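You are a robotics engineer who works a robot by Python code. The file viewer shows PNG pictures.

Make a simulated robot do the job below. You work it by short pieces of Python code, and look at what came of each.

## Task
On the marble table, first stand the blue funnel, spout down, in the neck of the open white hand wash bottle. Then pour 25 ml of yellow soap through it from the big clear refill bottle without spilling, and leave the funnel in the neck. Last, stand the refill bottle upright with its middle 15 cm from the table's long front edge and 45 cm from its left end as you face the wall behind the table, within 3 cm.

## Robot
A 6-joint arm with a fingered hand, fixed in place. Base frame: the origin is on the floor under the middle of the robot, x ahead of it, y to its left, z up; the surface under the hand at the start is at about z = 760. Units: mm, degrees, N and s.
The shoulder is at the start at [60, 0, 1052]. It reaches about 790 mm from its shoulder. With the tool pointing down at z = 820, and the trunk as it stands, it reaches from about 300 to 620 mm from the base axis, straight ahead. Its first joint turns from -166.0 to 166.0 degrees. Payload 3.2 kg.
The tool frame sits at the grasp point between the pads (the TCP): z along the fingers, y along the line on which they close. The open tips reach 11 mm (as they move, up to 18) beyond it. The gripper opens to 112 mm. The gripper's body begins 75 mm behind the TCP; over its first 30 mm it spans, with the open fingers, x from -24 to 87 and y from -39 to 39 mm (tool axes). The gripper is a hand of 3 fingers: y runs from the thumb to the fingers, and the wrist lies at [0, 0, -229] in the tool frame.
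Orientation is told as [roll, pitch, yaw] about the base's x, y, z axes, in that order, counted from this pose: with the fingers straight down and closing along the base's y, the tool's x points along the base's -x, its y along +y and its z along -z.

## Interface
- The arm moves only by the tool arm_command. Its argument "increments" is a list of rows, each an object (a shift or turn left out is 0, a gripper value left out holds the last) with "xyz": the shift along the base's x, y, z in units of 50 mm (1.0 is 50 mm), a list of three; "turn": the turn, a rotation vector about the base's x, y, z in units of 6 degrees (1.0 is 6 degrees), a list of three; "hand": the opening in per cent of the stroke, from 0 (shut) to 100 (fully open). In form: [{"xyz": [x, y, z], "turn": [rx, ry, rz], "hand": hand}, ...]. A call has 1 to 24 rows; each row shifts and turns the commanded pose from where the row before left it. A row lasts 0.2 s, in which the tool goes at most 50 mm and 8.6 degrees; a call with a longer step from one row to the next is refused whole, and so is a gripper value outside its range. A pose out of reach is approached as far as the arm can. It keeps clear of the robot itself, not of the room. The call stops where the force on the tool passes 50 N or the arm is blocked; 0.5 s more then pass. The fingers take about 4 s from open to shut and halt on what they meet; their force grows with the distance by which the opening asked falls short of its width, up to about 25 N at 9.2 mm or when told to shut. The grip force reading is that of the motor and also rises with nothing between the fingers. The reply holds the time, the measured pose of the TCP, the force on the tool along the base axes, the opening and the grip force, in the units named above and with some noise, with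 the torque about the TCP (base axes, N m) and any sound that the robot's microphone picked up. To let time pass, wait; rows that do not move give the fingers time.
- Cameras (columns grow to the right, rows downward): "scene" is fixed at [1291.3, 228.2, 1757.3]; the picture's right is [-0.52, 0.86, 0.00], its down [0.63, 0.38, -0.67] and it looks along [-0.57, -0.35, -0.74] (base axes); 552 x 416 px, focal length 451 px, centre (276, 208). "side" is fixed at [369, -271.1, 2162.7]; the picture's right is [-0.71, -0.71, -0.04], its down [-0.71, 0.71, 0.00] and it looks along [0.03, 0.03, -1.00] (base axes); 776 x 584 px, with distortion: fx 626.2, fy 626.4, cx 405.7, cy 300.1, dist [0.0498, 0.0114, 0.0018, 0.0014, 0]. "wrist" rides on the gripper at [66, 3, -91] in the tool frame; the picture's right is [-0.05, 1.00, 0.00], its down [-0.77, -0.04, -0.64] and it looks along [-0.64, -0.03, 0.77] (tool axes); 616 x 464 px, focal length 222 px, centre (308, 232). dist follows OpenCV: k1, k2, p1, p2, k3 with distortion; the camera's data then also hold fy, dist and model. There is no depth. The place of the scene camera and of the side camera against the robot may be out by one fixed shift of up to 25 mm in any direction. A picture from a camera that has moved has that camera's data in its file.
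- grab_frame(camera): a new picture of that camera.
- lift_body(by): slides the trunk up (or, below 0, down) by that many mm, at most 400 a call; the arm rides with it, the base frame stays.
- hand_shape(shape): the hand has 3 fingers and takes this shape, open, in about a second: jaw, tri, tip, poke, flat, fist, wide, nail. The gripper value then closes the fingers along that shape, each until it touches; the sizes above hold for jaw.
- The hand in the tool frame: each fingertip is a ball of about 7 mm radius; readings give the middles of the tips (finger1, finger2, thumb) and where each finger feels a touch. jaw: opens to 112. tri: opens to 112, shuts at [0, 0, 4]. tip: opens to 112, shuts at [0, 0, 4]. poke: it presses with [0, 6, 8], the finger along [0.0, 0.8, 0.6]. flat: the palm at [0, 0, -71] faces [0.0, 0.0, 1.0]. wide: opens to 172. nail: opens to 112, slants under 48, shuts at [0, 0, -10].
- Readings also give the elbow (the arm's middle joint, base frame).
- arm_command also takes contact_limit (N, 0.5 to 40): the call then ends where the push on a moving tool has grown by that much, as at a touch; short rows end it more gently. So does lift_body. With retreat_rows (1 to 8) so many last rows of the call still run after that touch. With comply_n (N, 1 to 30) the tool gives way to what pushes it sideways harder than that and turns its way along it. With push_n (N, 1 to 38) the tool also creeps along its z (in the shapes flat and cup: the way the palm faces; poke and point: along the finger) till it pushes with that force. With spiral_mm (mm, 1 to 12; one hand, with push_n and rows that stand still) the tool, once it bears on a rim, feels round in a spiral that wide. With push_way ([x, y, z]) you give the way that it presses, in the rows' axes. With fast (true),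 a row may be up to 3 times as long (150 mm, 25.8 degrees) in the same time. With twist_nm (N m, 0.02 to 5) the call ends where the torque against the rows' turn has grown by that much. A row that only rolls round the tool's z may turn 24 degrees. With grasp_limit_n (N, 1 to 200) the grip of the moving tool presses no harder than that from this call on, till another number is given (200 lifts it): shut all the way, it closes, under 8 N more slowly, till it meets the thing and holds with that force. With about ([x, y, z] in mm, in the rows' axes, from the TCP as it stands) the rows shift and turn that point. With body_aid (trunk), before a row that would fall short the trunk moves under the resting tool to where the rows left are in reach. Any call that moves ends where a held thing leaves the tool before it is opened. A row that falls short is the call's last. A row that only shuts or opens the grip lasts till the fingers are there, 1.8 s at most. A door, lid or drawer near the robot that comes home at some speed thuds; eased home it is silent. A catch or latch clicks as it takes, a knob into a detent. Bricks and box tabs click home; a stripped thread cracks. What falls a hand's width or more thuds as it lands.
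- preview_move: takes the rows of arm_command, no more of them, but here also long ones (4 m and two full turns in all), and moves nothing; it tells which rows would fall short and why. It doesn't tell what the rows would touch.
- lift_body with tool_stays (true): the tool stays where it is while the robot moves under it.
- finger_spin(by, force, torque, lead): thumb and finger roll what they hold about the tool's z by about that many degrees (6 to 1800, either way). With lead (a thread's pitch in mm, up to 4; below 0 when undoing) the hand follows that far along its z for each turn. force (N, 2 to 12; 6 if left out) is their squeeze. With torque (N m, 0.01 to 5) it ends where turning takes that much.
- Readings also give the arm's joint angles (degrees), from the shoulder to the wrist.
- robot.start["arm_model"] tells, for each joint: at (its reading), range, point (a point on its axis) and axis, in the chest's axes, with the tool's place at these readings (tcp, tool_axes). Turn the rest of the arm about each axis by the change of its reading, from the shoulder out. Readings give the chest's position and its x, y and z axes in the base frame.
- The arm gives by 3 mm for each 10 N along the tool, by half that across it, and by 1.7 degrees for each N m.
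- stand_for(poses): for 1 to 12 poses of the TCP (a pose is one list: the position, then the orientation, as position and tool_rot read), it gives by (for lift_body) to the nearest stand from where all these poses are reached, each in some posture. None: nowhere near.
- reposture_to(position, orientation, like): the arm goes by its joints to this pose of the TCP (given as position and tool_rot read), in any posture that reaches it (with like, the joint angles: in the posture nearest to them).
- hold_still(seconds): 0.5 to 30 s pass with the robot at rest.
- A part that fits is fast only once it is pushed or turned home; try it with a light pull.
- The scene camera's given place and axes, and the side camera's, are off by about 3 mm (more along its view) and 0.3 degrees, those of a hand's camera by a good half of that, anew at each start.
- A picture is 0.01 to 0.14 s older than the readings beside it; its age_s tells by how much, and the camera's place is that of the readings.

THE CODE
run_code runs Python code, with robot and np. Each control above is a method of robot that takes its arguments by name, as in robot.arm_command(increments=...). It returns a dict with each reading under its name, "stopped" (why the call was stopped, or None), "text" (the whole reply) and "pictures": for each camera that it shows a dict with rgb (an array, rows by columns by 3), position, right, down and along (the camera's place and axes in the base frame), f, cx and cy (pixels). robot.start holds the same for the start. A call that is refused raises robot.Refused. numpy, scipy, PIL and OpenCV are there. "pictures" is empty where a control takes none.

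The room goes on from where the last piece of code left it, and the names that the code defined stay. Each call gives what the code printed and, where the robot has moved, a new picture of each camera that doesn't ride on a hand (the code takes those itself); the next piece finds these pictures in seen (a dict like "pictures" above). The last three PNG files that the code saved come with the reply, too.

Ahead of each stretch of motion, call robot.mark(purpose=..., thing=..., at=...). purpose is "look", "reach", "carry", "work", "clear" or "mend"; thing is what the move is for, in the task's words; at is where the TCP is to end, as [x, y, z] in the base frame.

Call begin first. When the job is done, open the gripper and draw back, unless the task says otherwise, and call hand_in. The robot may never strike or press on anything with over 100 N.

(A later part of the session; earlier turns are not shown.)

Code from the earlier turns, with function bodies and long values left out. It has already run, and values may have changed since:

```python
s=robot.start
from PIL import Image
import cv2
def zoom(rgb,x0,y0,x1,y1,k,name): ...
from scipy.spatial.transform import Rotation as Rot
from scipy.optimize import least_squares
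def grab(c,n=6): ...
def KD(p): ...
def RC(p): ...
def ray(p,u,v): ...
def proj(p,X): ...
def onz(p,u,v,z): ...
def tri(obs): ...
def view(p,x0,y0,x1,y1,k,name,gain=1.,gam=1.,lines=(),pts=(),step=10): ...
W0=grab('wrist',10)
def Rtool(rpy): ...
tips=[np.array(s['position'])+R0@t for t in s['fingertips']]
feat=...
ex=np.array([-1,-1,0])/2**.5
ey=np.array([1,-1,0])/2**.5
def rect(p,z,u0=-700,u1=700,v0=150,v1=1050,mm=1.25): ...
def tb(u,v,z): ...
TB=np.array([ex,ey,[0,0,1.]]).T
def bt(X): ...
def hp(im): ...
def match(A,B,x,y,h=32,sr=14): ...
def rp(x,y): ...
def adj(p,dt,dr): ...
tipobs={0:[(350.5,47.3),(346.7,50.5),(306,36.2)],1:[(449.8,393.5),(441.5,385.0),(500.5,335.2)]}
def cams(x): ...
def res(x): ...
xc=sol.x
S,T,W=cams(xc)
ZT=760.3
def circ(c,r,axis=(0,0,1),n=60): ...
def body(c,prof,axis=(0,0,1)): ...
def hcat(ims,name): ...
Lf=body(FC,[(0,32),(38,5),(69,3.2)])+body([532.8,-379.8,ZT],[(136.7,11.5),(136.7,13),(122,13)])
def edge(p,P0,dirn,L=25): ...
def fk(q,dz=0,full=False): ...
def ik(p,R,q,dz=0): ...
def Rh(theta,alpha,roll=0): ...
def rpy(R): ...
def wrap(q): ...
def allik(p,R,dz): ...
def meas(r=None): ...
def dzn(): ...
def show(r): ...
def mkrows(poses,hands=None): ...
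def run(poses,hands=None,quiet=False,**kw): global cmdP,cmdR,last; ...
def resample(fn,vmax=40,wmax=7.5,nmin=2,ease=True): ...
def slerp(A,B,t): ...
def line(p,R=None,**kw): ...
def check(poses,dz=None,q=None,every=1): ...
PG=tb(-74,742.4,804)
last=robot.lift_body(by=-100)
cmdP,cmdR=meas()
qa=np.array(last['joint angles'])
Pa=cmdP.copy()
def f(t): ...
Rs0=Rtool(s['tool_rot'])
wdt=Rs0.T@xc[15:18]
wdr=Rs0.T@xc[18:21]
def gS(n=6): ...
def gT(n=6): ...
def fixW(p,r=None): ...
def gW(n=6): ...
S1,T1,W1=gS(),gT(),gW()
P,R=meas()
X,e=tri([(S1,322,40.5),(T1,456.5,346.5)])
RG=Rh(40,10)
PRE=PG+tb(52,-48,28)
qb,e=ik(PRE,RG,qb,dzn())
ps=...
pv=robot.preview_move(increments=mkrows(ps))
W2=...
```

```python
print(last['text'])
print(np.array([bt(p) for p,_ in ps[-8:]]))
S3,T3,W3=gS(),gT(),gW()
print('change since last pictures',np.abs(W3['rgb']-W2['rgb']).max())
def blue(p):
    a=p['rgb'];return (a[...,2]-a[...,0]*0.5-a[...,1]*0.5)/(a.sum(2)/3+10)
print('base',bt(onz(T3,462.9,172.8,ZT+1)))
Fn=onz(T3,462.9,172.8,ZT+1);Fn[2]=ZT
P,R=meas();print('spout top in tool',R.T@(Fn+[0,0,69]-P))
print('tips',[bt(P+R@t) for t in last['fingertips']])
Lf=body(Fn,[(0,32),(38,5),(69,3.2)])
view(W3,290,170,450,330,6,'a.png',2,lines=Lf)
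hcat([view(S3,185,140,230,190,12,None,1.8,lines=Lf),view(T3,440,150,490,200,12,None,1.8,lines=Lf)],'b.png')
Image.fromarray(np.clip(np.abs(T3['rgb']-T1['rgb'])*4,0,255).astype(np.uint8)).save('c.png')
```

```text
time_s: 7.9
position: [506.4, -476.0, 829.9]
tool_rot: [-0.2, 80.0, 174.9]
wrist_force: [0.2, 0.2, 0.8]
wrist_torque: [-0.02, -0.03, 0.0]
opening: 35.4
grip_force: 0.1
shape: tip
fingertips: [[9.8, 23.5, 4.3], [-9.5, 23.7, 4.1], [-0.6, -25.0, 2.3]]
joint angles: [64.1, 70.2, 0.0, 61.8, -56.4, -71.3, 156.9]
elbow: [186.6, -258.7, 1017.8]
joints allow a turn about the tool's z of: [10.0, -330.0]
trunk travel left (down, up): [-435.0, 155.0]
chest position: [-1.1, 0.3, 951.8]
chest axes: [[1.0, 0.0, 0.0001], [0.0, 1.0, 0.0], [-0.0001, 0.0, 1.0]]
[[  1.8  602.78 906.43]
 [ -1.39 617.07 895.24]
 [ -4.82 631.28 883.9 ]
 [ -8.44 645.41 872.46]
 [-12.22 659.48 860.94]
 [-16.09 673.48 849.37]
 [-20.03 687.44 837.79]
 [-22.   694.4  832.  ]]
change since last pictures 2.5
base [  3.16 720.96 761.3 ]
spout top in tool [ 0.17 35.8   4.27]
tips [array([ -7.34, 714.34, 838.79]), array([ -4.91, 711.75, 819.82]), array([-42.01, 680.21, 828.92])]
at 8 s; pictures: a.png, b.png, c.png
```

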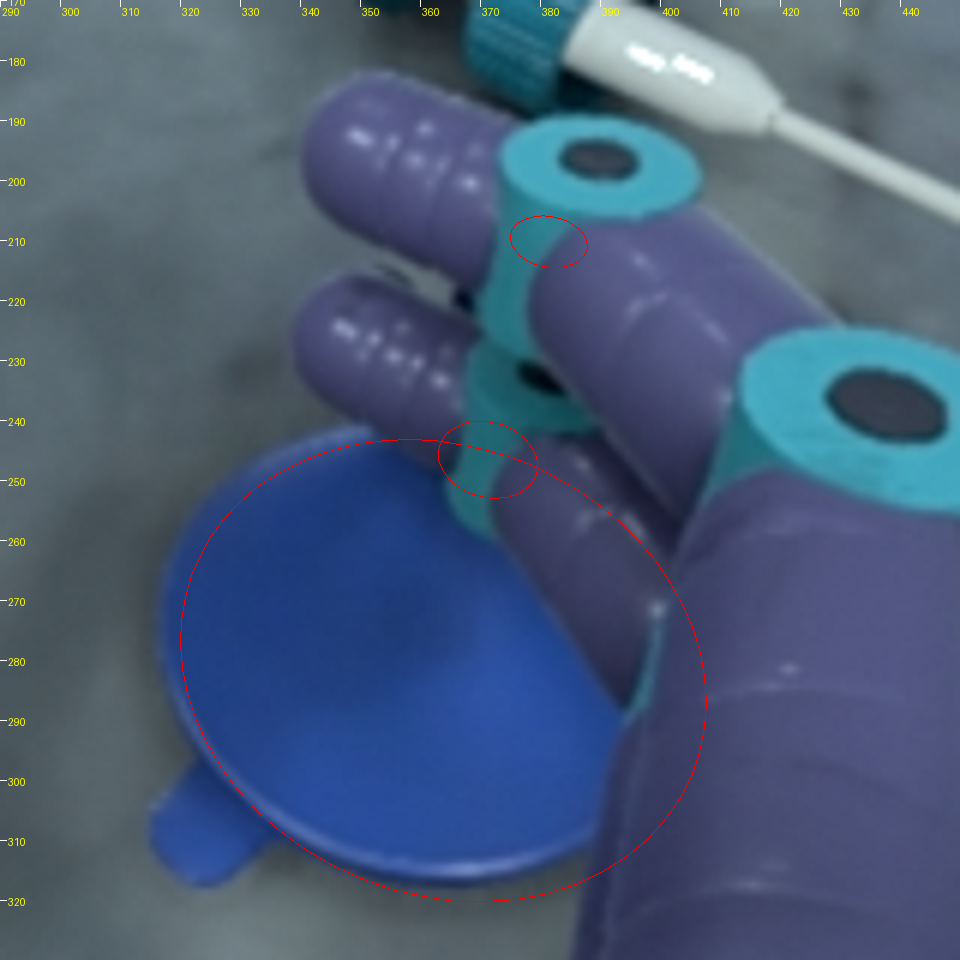

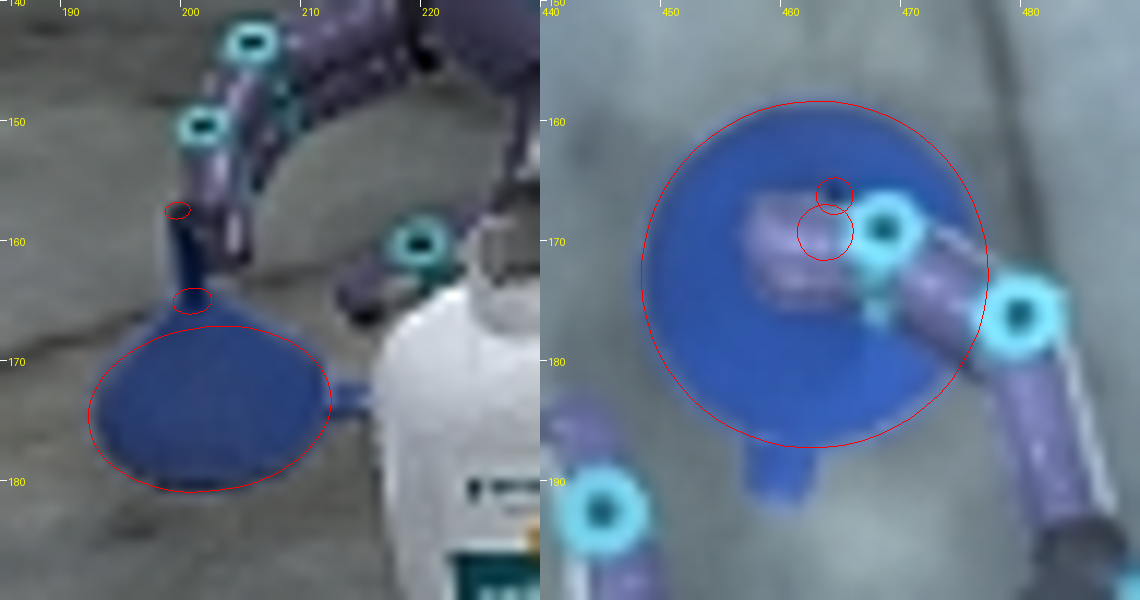

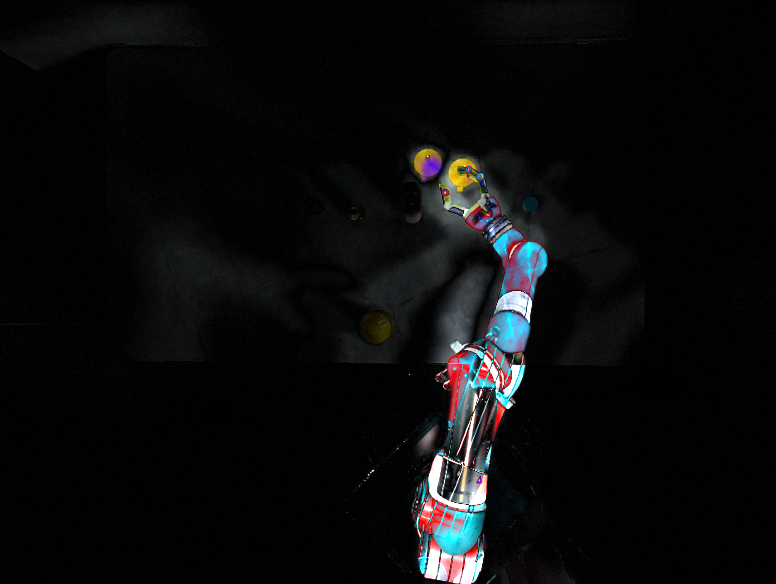

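```python
import time
def bez(pts):
    from math import comb
    n=len(pts)-1
    return lambda t: sum(comb(n,i)*t**i*(1-t)**(n-i)*np.asarray(p) for i,p in enumerate(pts))
def sm(t): t=np.clip(t,0,1);return t*t*(3-2*t)
RG=Rh(33,10,-9);PG=Fn+[0,0,46]-RG[:,2]*3
hd=Rh(33,0)[:,2]
PRE=PG-hd*28+[0,0,6]
print(ik(PG,RG,last['joint angles'],dzn()))
Pa,Ra=cmdP.copy(),cmdR.copy()
B=bez([Pa,Pa-Ra[:,2]*28,PRE-hd*10+[0,0,6],PRE])
ps=resample(lambda t:(B(t),slerp(Ra,RG,sm(t))),vmax=12,wmax=4)
for p,Rr in ps: print(Rr.T@(Fn+[0,0,60]-p))
robot.mark(purpose='reach',thing='blue funnel',at=PG.round().tolist())
r=run(ps)
S4,T4,W4=gS(),gT(),gW()
print([robot.grab_frame(camera='wrist')['pictures']['wrist']['position'] for i in range(3)])
view(W4,200,130,420,330,5,'a.png',1.8,lines=Lf)
view(W4,0,0,616,464,2,'b.png',1.7,step=50)
view(T4,420,130,540,250,8,'c.png',1.4,lines=Lf)
```

```text
(array([ 64.21,  75.86,   0.  ,  54.86, -53.79, -64.7 , 145.39]), np.float64(5.347906934747121e-13))
[-10.58  35.83  11.96]
[-8.58 31.33 22.92]
[-4.38 22.98 30.95]
[ 1.73 13.02 34.82]
[ 9.3   3.92 33.36]
[12.58  1.99 29.19]
t 9.6 stop None uvz [ 18.74 694.87 811.9 ] err [-1.29 -0.13 -0.92] rerr [-0.08 -0.17 -0.07] F [0.9, -0.3, 0.6] T [-0.04, 0.03, 0.01] open 35.4 grip 0.1 q [66.7, 71.3, 0.0, 64.2, -51.8, -68.5, 141.9]
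[array([ 402. , -481.3,  890.5]), array([ 402. , -481.3,  890.5]), array([ 402. , -481.3,  890.5])]
at 10 s; pictures: scene, side, a.png, b.png, c.png
```

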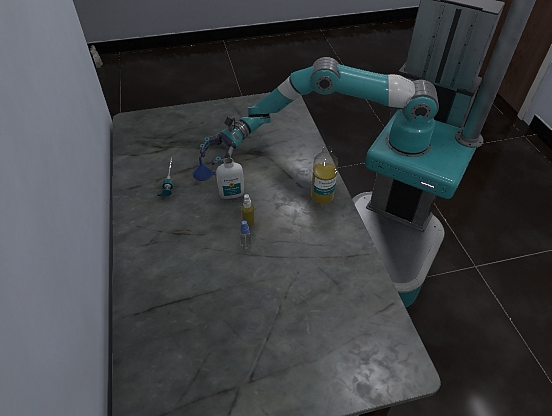

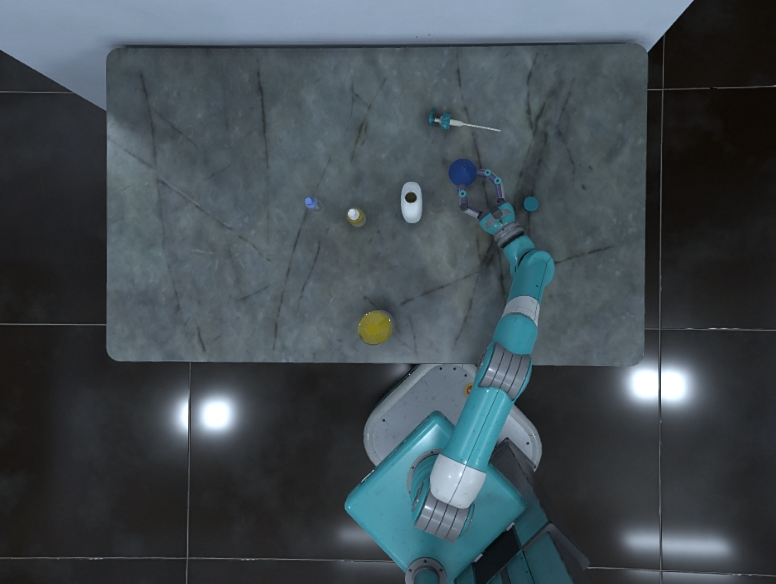

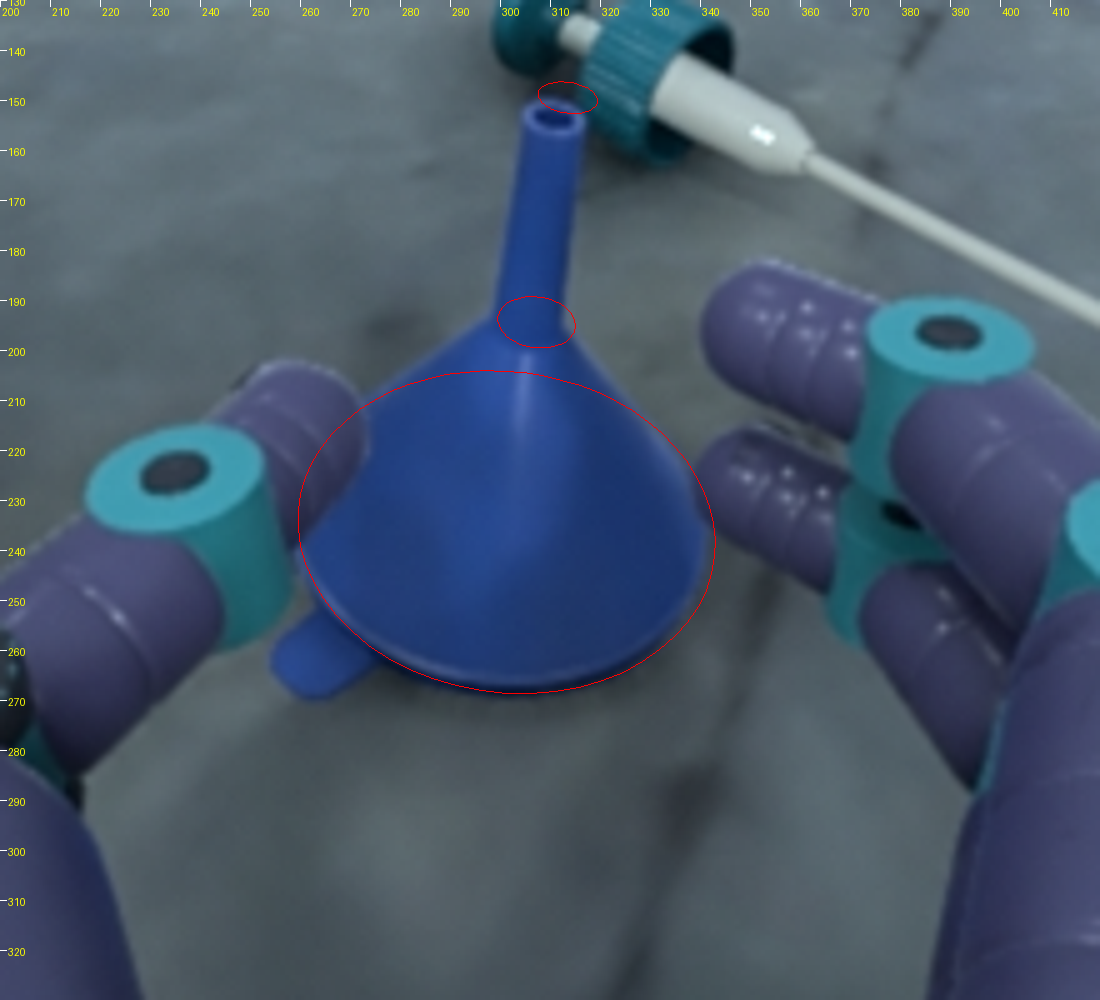

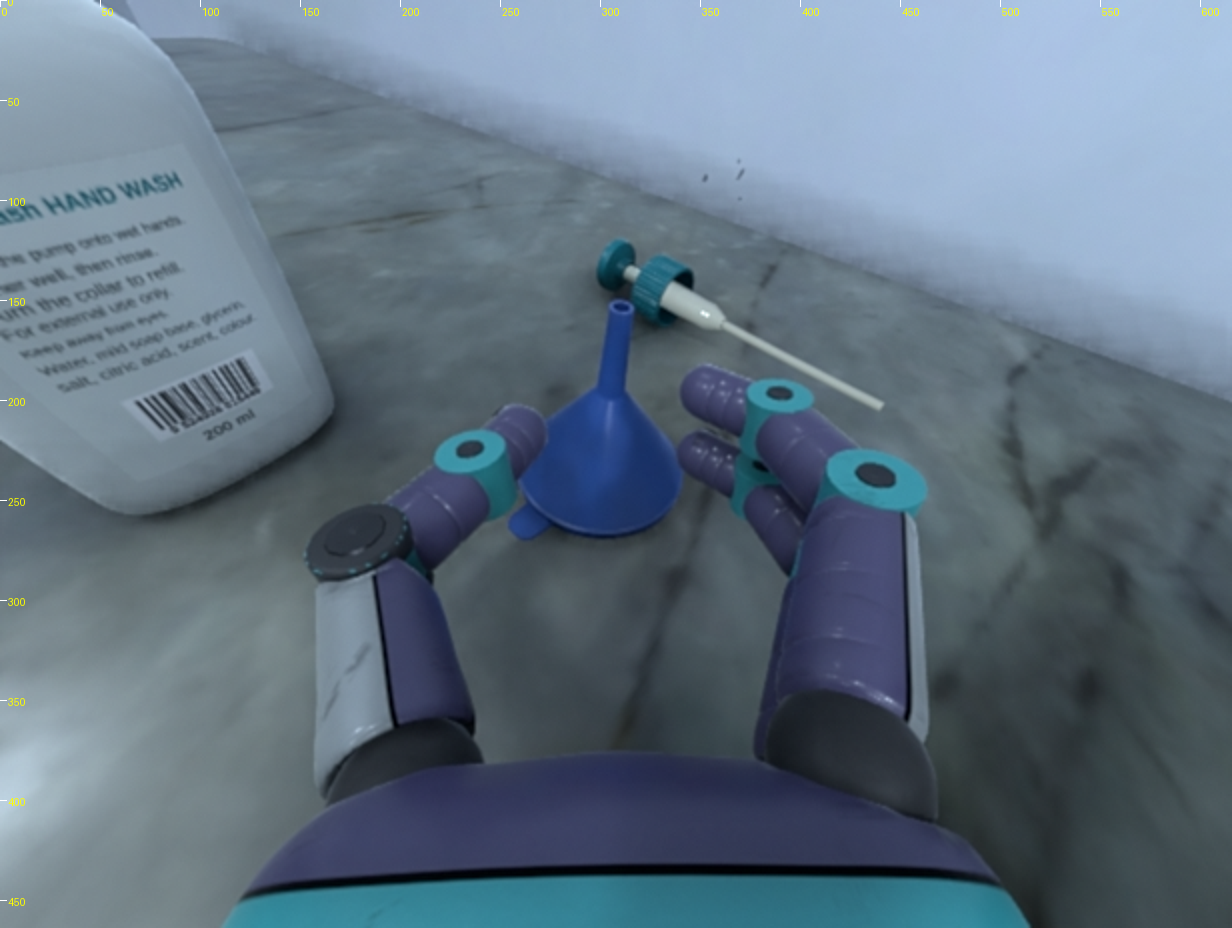

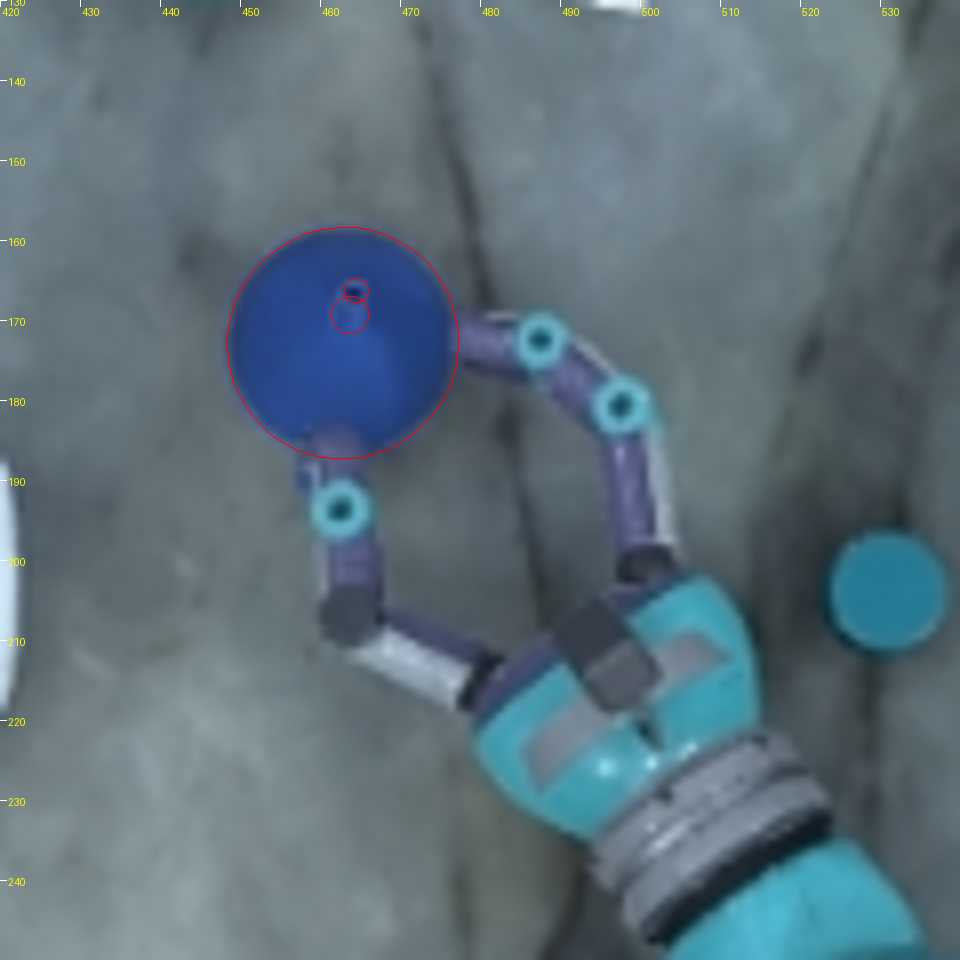

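```python
def rect2(p,z,mm=1.25):
    U,V=np.meshgrid(np.arange(-700,700,mm),np.arange(1050,150,-mm))
    X=(U[...,None]*ex+V[...,None]*ey+np.array([0,0,z])).reshape(-1,3)
    uv=proj(p,X);uv[(X-p['position'])@p['along']<20]=-100
    uv=np.clip(uv,-100,2000).reshape(U.shape+(2,)).astype(np.float32)-0.5
    return np.clip(cv2.remap(p['rgb'].astype(np.float32),uv[...,0],uv[...,1],cv2.INTER_CUBIC),0,255)
HT=hp(rect2(T,760))
def tabmatch(p,h=24,thr=.85,st=24):
    Hp=hp(rect2(p,760));o=[]
    for y in range(70,570,st):
        for x in range(50,850,st):
            d,c=match(HT,Hp,x,y,h=h,sr=8)
            if c>thr and np.abs(HT[y-h:y+h,x-h:x+h]).max()<.3 and min(np.linalg.norm(bt(rp(x,y))[:2]-o_) for o_ in [(151,649),(-40,825),(30,815),(70,810),(-108,645),(-181,380)])>60: o.append(np.r_[proj(T,rp(x,y))[0],proj(p,rp(x+d[0],y+d[1]))[0]])
    return np.array(o)
W0f=fixW(W0,s)
WF=[W0f,W1,W3,W4];WM=[tabmatch(w) for w in WF];SM=tabmatch(S);print([len(m) for m in WM],len(SM))
def rays(p,uv):
    K,D=KD(p);x=cv2.undistortPoints(np.asarray(uv,float)[:,None,:].copy(),K,D)[:,0];d=np.c_[x,np.ones(len(x))]@RC(p);return d/np.linalg.norm(d,axis=1)[:,None]
def onzs(p,uv,z):
    d=rays(p,uv);return p['position']+d*((z-p['position'][2])/d[:,2])[:,None]
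def wcam(w,x,n=np.zeros(6)):
    q=adj(w['raw'],w['R']@x[15:18]+n[:3],w['R']@x[18:21]+n[3:]);q.update(rgb=w['rgb'],P=w['P'],R=w['R'],raw=w['raw']);return q
tipsW4=np.array([W4['P']+W4['R']@t for t in last['fingertips']]);print(last['fingertips'])
def res2(x):
    Sx,Tx,_=cams(x);r=[x[0:3]/15,x[3:6]/3,x[6:9]/.25,x[9:12]/3,x[12:15]/.25,x[15:18]/1.7,x[18:21]/.2,[(x[21]-760)/5]]
    Ws=[]
    for i,(w,m) in enumerate(zip(WF,WM)):
        n=x[22+6*i:28+6*i];r+= [n[:3]/.4,n[3:]/.08];c=wcam(w,x,n);Ws.append(c)
        r.append(((onzs(Tx,m[:,:2],x[21])-onzs(c,m[:,2:],x[21]))[:,:2]/.8).ravel())
    r.append(((onzs(Tx,SM[:,:2],x[21])-onzs(Sx,SM[:,2:],x[21]))[:,:2]/1.).ravel())
    C=[Sx,Tx,Ws[0]]
    for k,v in feat.items():
        X,_=tri([(C[i],*v[i]) for i in range(3)])
        for i in range(3): r.append((proj(C[i],X)[0]-v[i])/.3)
    for k in tipobs: r.append(((proj(C[k],np.array(tips))-tipobs[k])/1.0).ravel())
    r.append(((proj(Ws[3],tipsW4)-[(354.3,196),(351.5,227.8),(258.8,217)])/1.2).ravel())
    return np.concatenate(r)
x0=np.r_[xc[:15],wdt,wdr,760,np.zeros(6*len(WF))]
sol=least_squares(res2,x0,loss='soft_l1');x2=sol.x;print(x2[:22],'\n',x2[22:].reshape(-1,6),sol.cost,len(sol.fun),sol.fun[-18:]);print(np.sqrt(np.diag(np.linalg.inv(sol.jac.T@sol.jac)))[:22])
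```

```text
[360, 283, 86, 66] 466
[[9.8, 23.5, 4.3], [-9.5, 23.7, 4.1], [-0.6, -25.0, 2.3]]
[ -7.88   6.56  -5.03   0.58   0.29  -4.15  -0.08   0.21   0.16  -0.88  -0.05   3.37   0.     0.03   0.36   0.38   0.49  -1.08  -0.19   0.24  -0.07 759.67] 
 [[ 1.18 -0.19  0.53  0.03  0.03  0.07]
 [ 0.07  0.11 -0.57  0.01 -0.01 -0.01]
 [-0.51 -0.69  0.06  0.02  0.02 -0.01]
 [ 0.89  0.39  0.77  0.01 -0.03  0.02]] 171.80643697093566 2616 [-0.68 -0.37 -0.15 -0.48  0.2   0.18 -0.29  0.02 -0.   -0.18  0.68 -1.25 -0.4  -2.42 -0.2  -2.77  0.44 -0.42]
[2.56 2.32 4.41 2.4  2.24 4.15 0.02 0.02 0.06 2.42 2.24 4.15 0.04 0.04 0.06 0.59 0.43 0.77 0.05 0.04 0.05 0.83]
at 10 s; pictures: none, as the robot has not moved
```

```python
xc=x2[:22].copy();wdt,wdr=x2[15:18],x2[18:21];ZT=x2[21]
S,T,_=cams(xc);WC=[wcam(w,x2,x2[22+6*i:28+6*i]) for i,w in enumerate(WF)]
def reimg(c,p): q=dict(c);q['rgb']=p['rgb'];return q
Xs,e=tri([(WC[3],310.6,153.2),(T,464.2,166.5),(S,199.9,158.0)]);print('spout',bt(Xs),Xs[2]-ZT,e)
Fn=np.array([Xs[0],Xs[1],ZT]);print(bt(onz(T,462.9,172.8,ZT+1)))
NK,e=tri([(S,228.6,160.6),(T,410.8,197.3),(WC[0],252.8,257.0),(WC[1],243,293.3),(WC[2],24,63)]);print('neck',bt(NK),e)
Lf=body(Fn,[(0,31.5),(1.5,31.5),(38,4.4),(Xs[2]-ZT,3.4),(Xs[2]-ZT,2.3)])
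Ln=body(NK,[(0,11.5),(0,13),(-20,13)])
view(WC[3],240,140,380,280,7,'a.png',1.8,lines=Lf,pts=tipsW4)
hcat([view(WC[2],0,30,120,140,5,None,1.5,lines=Ln),view(WC[1],225,270,265,305,15,None,1.5,lines=Ln)],'b.png')
view(WC[2],300,220,420,330,7,'c.png',1.8,lines=Lf)
for t,uv in zip(tipsW4,[(354.3,196),(351.5,227.8),(258.8,217)]):
    o,d=ray(WC[3],*uv);print(W4['R'].T@(o+d*((t-o)@d)-W4['P']))
```

```text
spout [  0.84 721.4  828.16] 68.4963537940771 [array([-0.2,  0.5]), array([-0.1, -0.1]), array([-0. , -0.1])]
[  1.78 721.49 760.67]
neck [-109.47  645.47  895.96] [array([-0. ,  0.2]), array([-0.1,  0. ]), array([-0.2, -0.3]), array([0. , 0.2]), array([-1.5, -1.5])]
[ 8.6  23.72  3.55]
[-10.91  23.77   2.96]
[ -0.77 -25.27   2.1 ]
at 10 s; pictures: a.png, b.png, c.png
```

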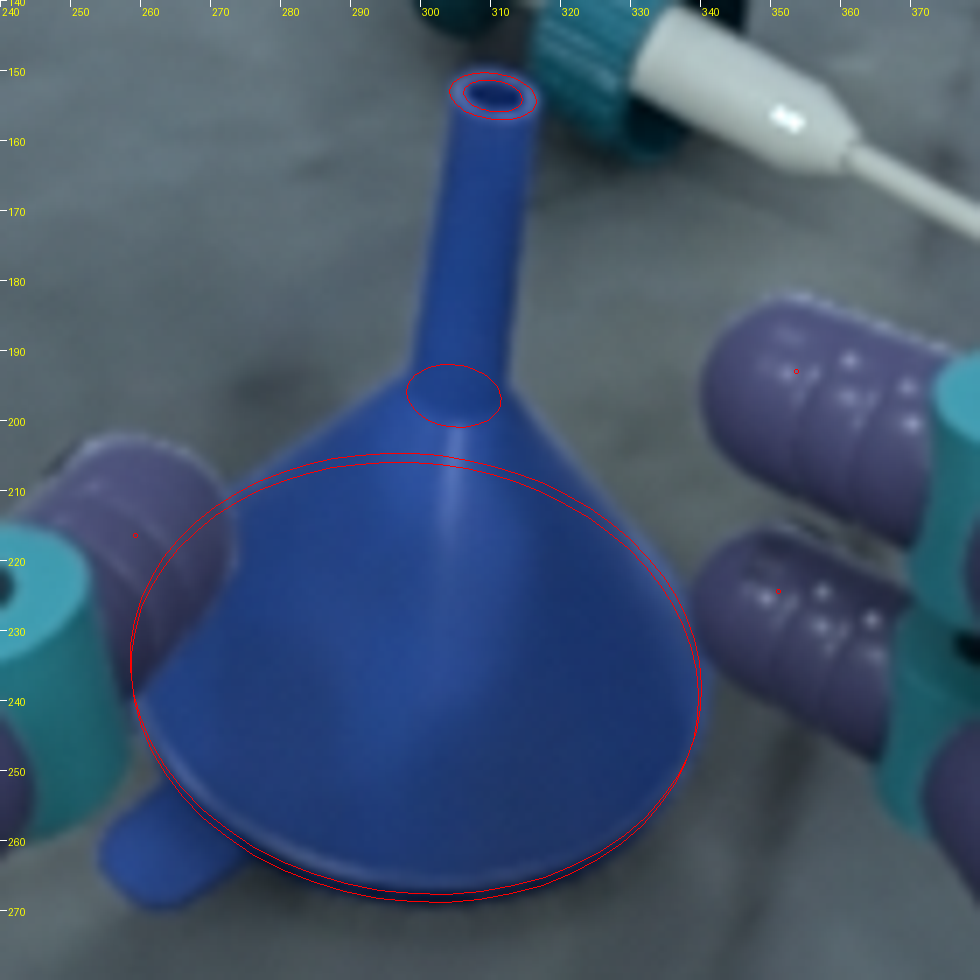

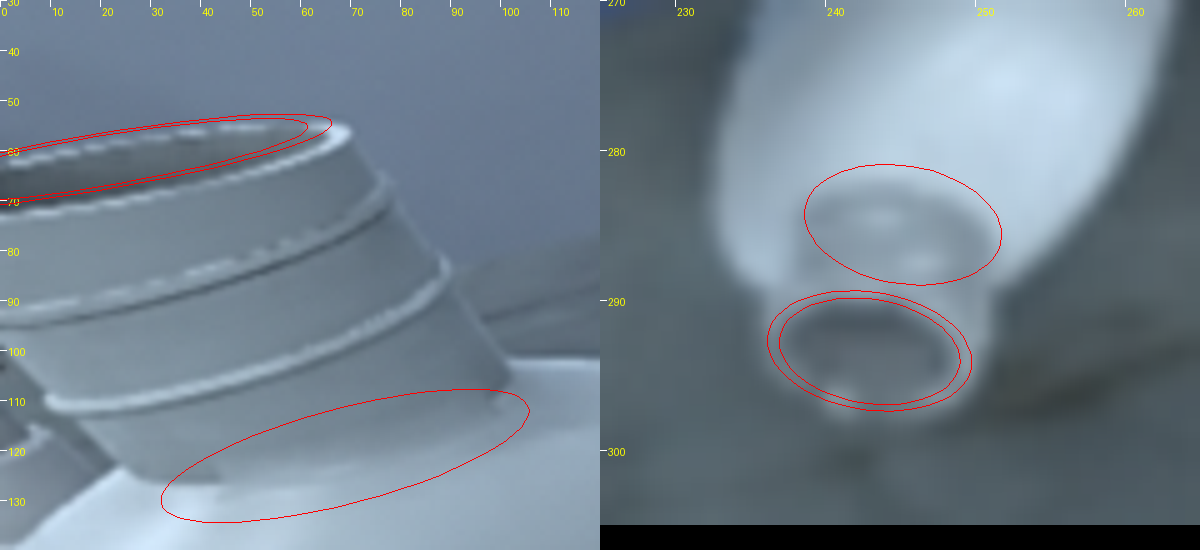

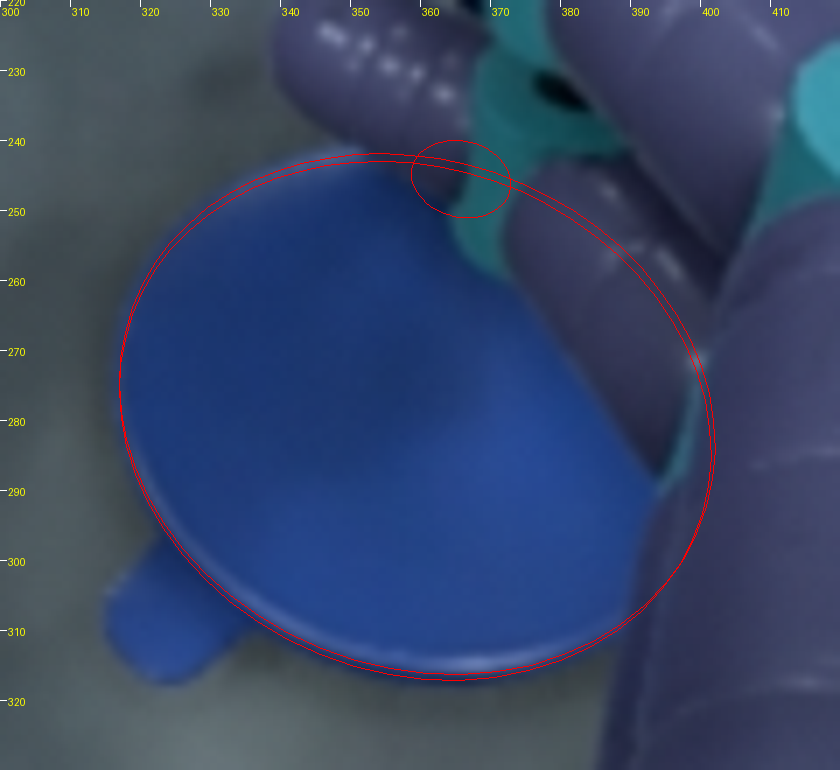

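```python
PROF=np.array([[31.5,0],[4.4,38.5],[3.4,68.5],[0,68.5]])
def roff(h): return max(11.4-(h-40)/30,4.4+7/0.818+(38.5-h)*0.704)
def graspcfg(psi):
    from scipy.optimize import brentq
    c,sn=np.cos(np.radians(psi)),np.sin(np.radians(psi))
    hm=brentq(lambda h:roff(h-9.7*c)-roff(h+9.7*c)-19.4*sn,30,55);rm=(roff(hm-9.7*c)+roff(hm+9.7*c))/2
    d=brentq(lambda d:(d*c-rm)-roff(hm-d*sn),15,60)
    return hm-d/2*sn,rm-d/2*c,d,hm+9.7*c,hm-d*sn
for psi in (2.5,6,9,11,13): print(psi,np.array(graspcfg(psi)))
def simrel(cfgs,Tend=1.7,dt=6e-5):
    n=len(cfgs);m=.007;hc=18.;I=np.array([m*450,m*450,m*430])*1e-6
    Rt=[];Pt=[];d0=[];x=[]
    for c in cfgs:
        h,r,d,hU,hT=graspcfg(c['psi']);Rr=Rot.from_euler('y',180,degrees=True).as_matrix()@TB.T@Rh(0,c['al'],-c['psi'])
        top=hU+7+c['gap'];o=np.array([c['ox'],c['oy'],top])
        Rt.append(Rr);Pt.append(o+[-r,0,-h]);d0.append(d);x.append(o+[0,c['e'],-hc])
    Rt,Pt,d0,x=map(np.array,(Rt,Pt,d0,x));mu=np.array([c['mu'] for c in cfgs]);sp=np.array([c['v'] for c in cfgs])
    Rb=np.tile(np.diag([1.,-1,-1]),(n,1,1));v=np.zeros((n,3));w=np.zeros((n,3))
    base=np.array([[9.7,0,0],[-9.7,0,0],[0,0,0],[9.7,7,-5],[-9.7,7,-5],[0,-5,-7]]);sg=np.array([1,1,-1,1,1,-1.])
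    a=np.linspace(0,2*np.pi,24,endpoint=False);ring=np.vstack([np.c_[13*np.cos(a),13*np.sin(a),np.full(24,z)] for z in(-1,-17)])
    rad=np.r_[np.full(6,7.),np.full(48,1.)];MU=np.c_[np.tile(mu[:,None],(1,6)),np.full((n,49),.4)]
    B0=Pt[:,None]+np.einsum('nij,kj->nki',Rt,base);Yd=Rt[:,None,:,1]*sg[None,:,None];ringn=np.tile(ring,(n,1,1));mx=np.zeros(n);vm=np.zeros(n)
    for it in range(int(Tend/dt)):
        t=it*dt
        if it%4==0:
            C=np.concatenate([B0+Yd*((d0+sp*t)/2)[:,None,None],ringn],1)
            L=(C-x[:,None])@Rb;rr=np.hypot(L[...,0],L[...,1])+1e-9;q=np.stack([rr,L[...,2]+hc],-1)
            best=np.full(rr.shape,1e9);bv=np.zeros(q.shape)
            for k in range(3):
                e=PROF[k+1]-PROF[k];u=np.clip((q-PROF[k])@e/(e@e),0,1);dv=q-PROF[k]-u[...,None]*e;dd=np.hypot(dv[...,0],dv[...,1]);mk=dd<best;best[mk]=dd[mk];bv[mk]=dv[mk]
            bv/=best[...,None];N=-np.stack([bv[...,0]*L[...,0]/rr,bv[...,0]*L[...,1]/rr,bv[...,1]],-1)@Rb.transpose(0,2,1)
            pen=rad-best;Cp=C+N*rad[None,:,None]
            tp=x+Rb[:,:,2]*(68-hc);tr=np.hypot(tp[:,0],tp[:,1])+1e-9;tn=-np.c_[tp[:,:2]/tr[:,None],np.zeros(n)]
            pen=np.c_[pen,np.where((tp[:,2]<-1)&(tp[:,2]>-17)&(tr<12),tr+3.4-12,-9)];N=np.concatenate([N,tn[:,None]],1);Cp=np.concatenate([Cp,(tp-tn*3.4)[:,None]],1)
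            bi,ci=np.nonzero(pen>-.3);pn=pen[bi,ci];Nn=N[bi,ci];ra=Cp[bi,ci]-x[bi];mm_=MU[bi,ci]
            vf=np.where((ci<6)[:,None],Yd[bi,np.minimum(ci,5)]*sp[bi,None]/2,0)
        vr=v[bi]+np.cross(w[bi],ra)-vf;vn=(vr*Nn).sum(1);vt=vr-vn[:,None]*Nn
        fn=np.where(pn>0,np.maximum(pn*4*(1-vn*.02)-vn*.001,0),0);F=fn[:,None]*Nn
        sv=np.linalg.norm(vt,axis=1);F-=vt*np.minimum(mm_*fn/(sv+2),.012)[:,None];pn=pn-vn*dt
        Ft=np.zeros((n,3));Tt=np.zeros((n,3));np.add.at(Ft,bi,F);np.add.at(Tt,bi,np.cross(ra,F)*1e-3)
        v+=(Ft/m+[0,0,-9.81])*1e3*dt;w+=Tt/I[0]*dt;x+=v*dt
        if it%4==3: Rb=Rot.from_rotvec(w*dt*4).as_matrix()@Rb;mx=np.maximum(mx,np.degrees(np.arccos(np.clip(-Rb[:,2,2],-1,1))));vm=np.maximum(vm,-v[:,2])
    for i,c in enumerate(cfgs): print(list(c.values()),'com',x[i].round(1),'tilt',np.degrees(np.arccos(-Rb[i,2,2])).round(1),'max',mx[i].round(),'v',vm[i].round())
t0=time.time()
simrel([dict(psi=psi,mu=mu,v=v,al=10,gap=2,ox=0,oy=oy,e=e) for psi in (2.5,10) for mu in (.6,1.2) for v in (28,120) for oy,e in((0,.5),(0,-.5))],Tend=1.6)
print(time.time()-t0)
```

```text
2.5 [49.65  0.03 22.28 59.83 49.17]
6 [47.12  0.31 23.14 57.98 45.91]
9 [44.88  0.54 23.97 56.34 43.01]
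11 [43.35  0.69 24.56 55.22 41.01]
13 [41.63  0.12 26.66 54.08 38.63]
[2.5, 0.6, 28, 10, 2, 0, 0, 0.5] com [-1.3 16.5 17.6] tilt 34.9 max 37.0 v 571.0
[2.5, 0.6, 28, 10, 2, 0, 0, -0.5] com [-3.5 11.4 16.5] tilt 29.9 max 36.0 v 531.0
[2.5, 0.6, 120, 10, 2, 0, 0, 0.5] com [0.  0.1 9.1] tilt 5.3 max 30.0 v 426.0
[2.5, 0.6, 120, 10, 2, 0, 0, -0.5] com [0.  0.1 9.1] tilt 4.6 max 25.0 v 285.0
[2.5, 1.2, 28, 10, 2, 0, 0, 0.5] com [-1.   7.9 14.9] tilt 26.0 max 36.0 v 533.0
[2.5, 1.2, 28, 10, 2, 0, 0, -0.5] com [-0.4  2.8 11.9] tilt 18.7 max 35.0 v 481.0
[2.5, 1.2, 120, 10, 2, 0, 0, 0.5] com [0.  0.1 9.1] tilt 4.9 max 26.0 v 391.0
[2.5, 1.2, 120, 10, 2, 0, 0, -0.5] com [0.  0.1 9.1] tilt 5.8 max 18.0 v 389.0
[10, 0.6, 28, 10, 2, 0, 0, 0.5] com [-1.2 15.8 17.5] tilt 34.2 max 37.0 v 565.0
[10, 0.6, 28, 10, 2, 0, 0, -0.5] com [-0.3  2.7 11.7] tilt 18.9 max 35.0 v 501.0
[10, 0.6, 120, 10, 2, 0, 0, 0.5] com [-0.   0.1  9.1] tilt 5.5 max 29.0 v 435.0
[10, 0.6, 120, 10, 2, 0, 0, -0.5] com [-0.   0.1  9.1] tilt 4.9 max 24.0 v 257.0
[10, 1.2, 28, 10, 2, 0, 0, 0.5] com [-0.3  2.7 11.7] tilt 18.9 max 35.0 v 481.0
[10, 1.2, 28, 10, 2, 0, 0, -0.5] com [-0.3  2.7 11.7] tilt 18.9 max 33.0 v 408.0
[10, 1.2, 120, 10, 2, 0, 0, 0.5] com [-0.   0.1  9.1] tilt 5.2 max 26.0 v 296.0
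[10, 1.2, 120, 10, 2, 0, 0, -0.5] com [-0.   0.1  9.1] tilt 5.5 max 19.0 v 275.0
7.387379884719849
at 10 s; pictures: none, as the robot has not moved
```

```python
RG=Rh(33,10,-10)
PG=Fn+[0,0,44.8]+Rh(33,0)[:,1]*0.6-RG@[-0.5,-0.6,2.8]
Ptrue=W4['P']+x2[40:43]
ps=line(cmdP+PG-Ptrue,RG,vmax=10)
r=run(ps,hands=[17]*len(ps));print(r['fingertips'],bt(PG))
W5,T5=gW(),gT()
view(W5,220,140,400,320,6,'a.png',1.8,lines=Lf)
view(T5,440,150,500,210,14,'b.png',1.6,lines=Lf)
```

```text
t 10.9 stop None uvz [  4.45 717.93 803.9 ] err [-0.95 -1.63 -1.79] rerr [-0.09 -0.   -0.13] F [0.4, -1.0, -0.2] T [0.02, 0.01, 0.01] open 18.6 grip 0.1 q [64.2, 76.4, 0.0, 54.1, -53.9, -64.7, 144.5]
[[10.3, 14.9, 4.1], [-9.9, 14.9, 4.8], [-0.3, -15.5, 1.6]] [  3.21 719.77 805.54]
at 11 s; pictures: scene, side, a.png, b.png
```

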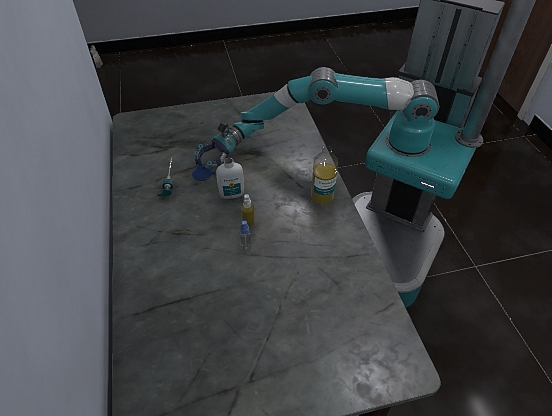

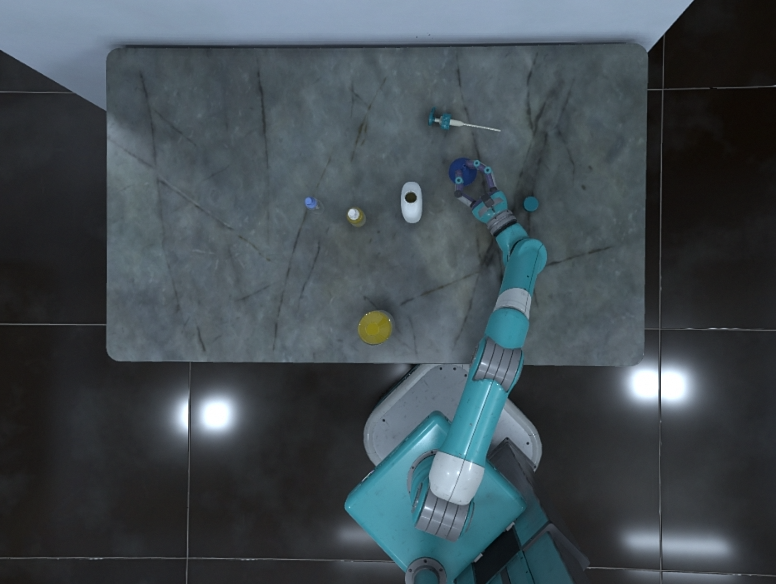

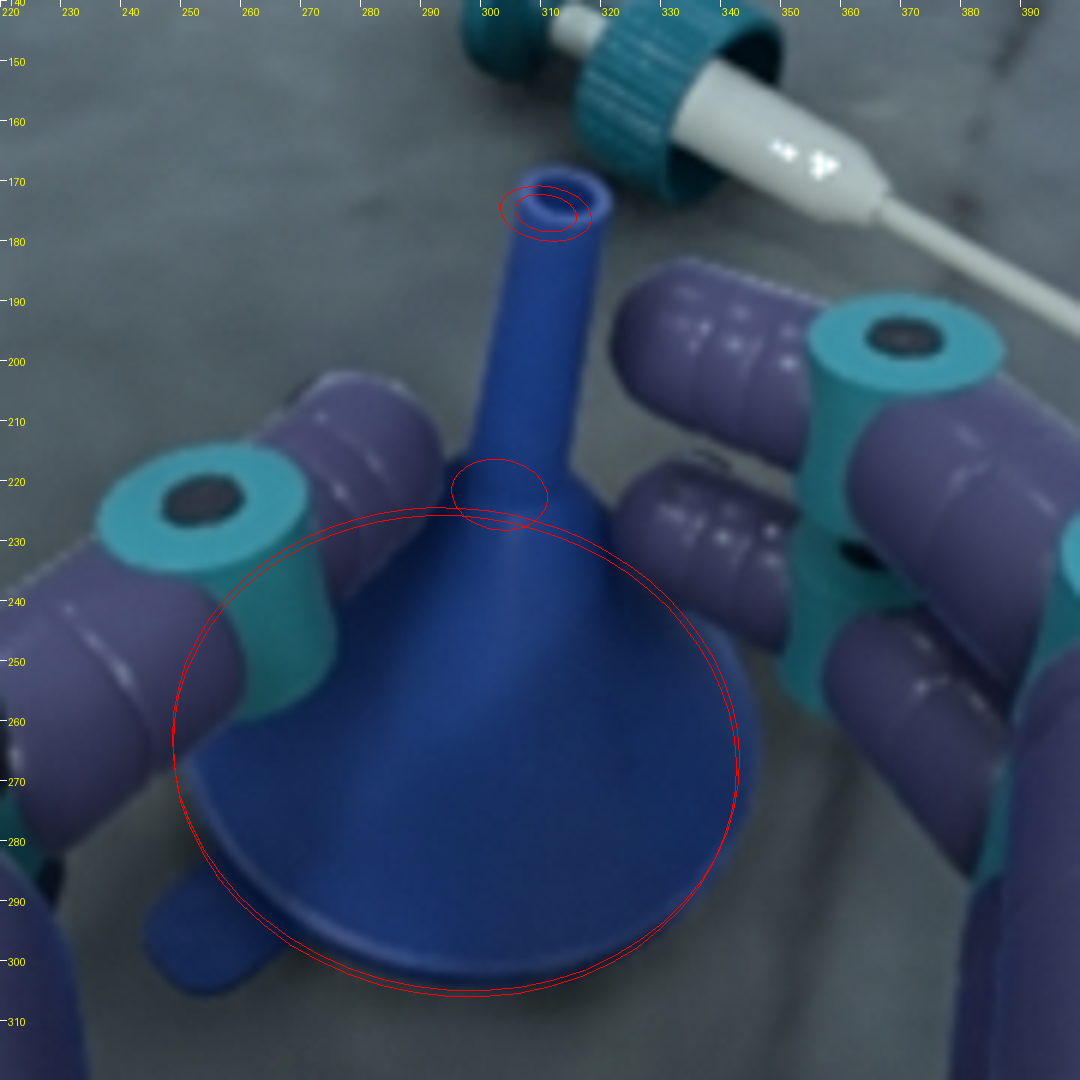

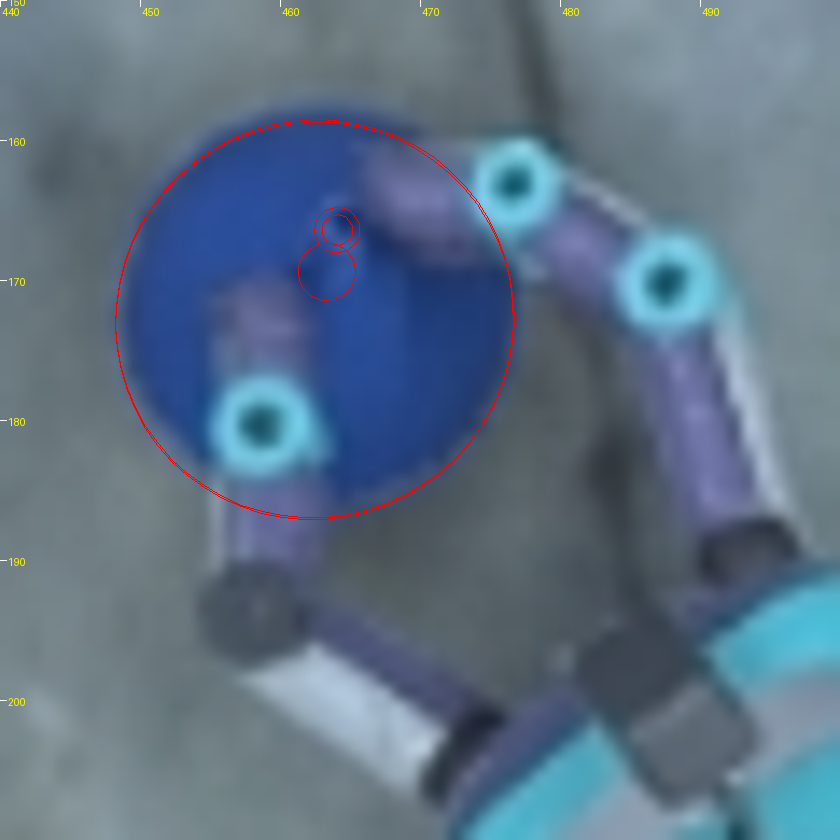

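```python
P,R=meas();Hh=Rh(33,0)
Xs5=onz(W5,314.0,172.6,ZT+68.5);print('tip by wrist',bt(Xs5),' by top',bt(onz(T5,462.9,171.5,ZT+1)))
for t in last['fingertips']:
    d=P+R@t-Xs5;print('h',(P+R@t)[2]-ZT,'side',d@Hh[:,1],'fwd',d@Hh[:,2])
for t,uv in zip(last['fingertips'],[(335.5,196.5),(334.3,228.2),(279,216.5)]):
    o,d=ray(W5,*uv);X=o+d*((P+R@t-o)@d);print(R.T@(X-P),X[2]-ZT,(X-Xs5)@Hh[:,1:])
print(last['text'])
```

```text
tip by wrist [  0.6  724.22 828.17]  by top [  1.76 724.37 760.67]
h 56.093495464748344 side 12.672908535537887 fwd -1.1467046963978016
h 36.38927843564545 side 16.226419442598576 fwd -3.9119156292951107
h 40.97788215862158 side -15.392922968473238 fwd -6.303965245187477
[11.08 14.87  4.56] 56.76730350947366 [12.5  -0.56]
[-9.37 14.91  5.22] 36.829459596119136 [16.15 -3.41]
[  1.45 -14.29   3.05] 42.63099311094197 [-14.5   -4.54]
time_s: 10.9
position: [504.5, -510.8, 803.9]
tool_rot: [45.0, 75.8, -146.2]
wrist_force: [0.4, -1.0, -0.2]
wrist_torque: [0.02, 0.01, 0.01]
opening: 18.6
grip_force: 0.1
shape: tip
fingertips: [[10.3, 14.9, 4.1], [-9.9, 14.9, 4.8], [-0.3, -15.5, 1.6]]
joint angles: [64.2, 76.4, 0.0, 54.1, -53.9, -64.7, 144.5]
elbow: [190.4, -267.9, 987.2]
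joints allow a turn about the tool's z of: [20.0, -310.0]
trunk travel left (down, up): [-435.0, 155.0]
chest position: [-1.0, 0.1, 951.8]
chest axes: [[1.0, 0.0, 0.0], [0.0, 1.0, 0.0001], [0.0, -0.0001, 1.0]]
at 11 s; pictures: none, as the robot has not moved
```

```python
RG=Rh(33,10,-8.5)
ps=[(cmdP+Hh[:,2]*1.6+[0,0,1.8],RG),(cmdP+Hh[:,2]*4+[0,0,2.0],RG)]
r=run(ps);print(r['fingertips'])
W6,T6=gW(),gT()
Fn=np.array([Xs5[0],Xs5[1],ZT]);FP=[(0,31.5),(38.5,4.4),(68.5,3.4)];Lf=body(Fn,FP)
view(W6,220,140,400,320,6,'a.png',1.8,lines=Lf)
view(T6,440,150,500,210,14,'b.png',1.6,lines=Lf)
```

```text
t 11.6 stop None uvz [  1.84 723.37 807.1 ] err [-1.39  0.46 -0.59] rerr [ 0.33  0.23 -0.12] F [-1.1, -0.8, -0.1] T [0.01, 0.0, 0.02] open 18.5 grip 0.1 q [64.0, 77.0, 0.0, 52.2, -54.9, -64.2, 147.3]
[[9.7, 16.1, 3.9], [-9.3, 16.0, 5.6], [-0.4, -17.5, 3.1]]
at 12 s; pictures: scene, side, a.png, b.png
```

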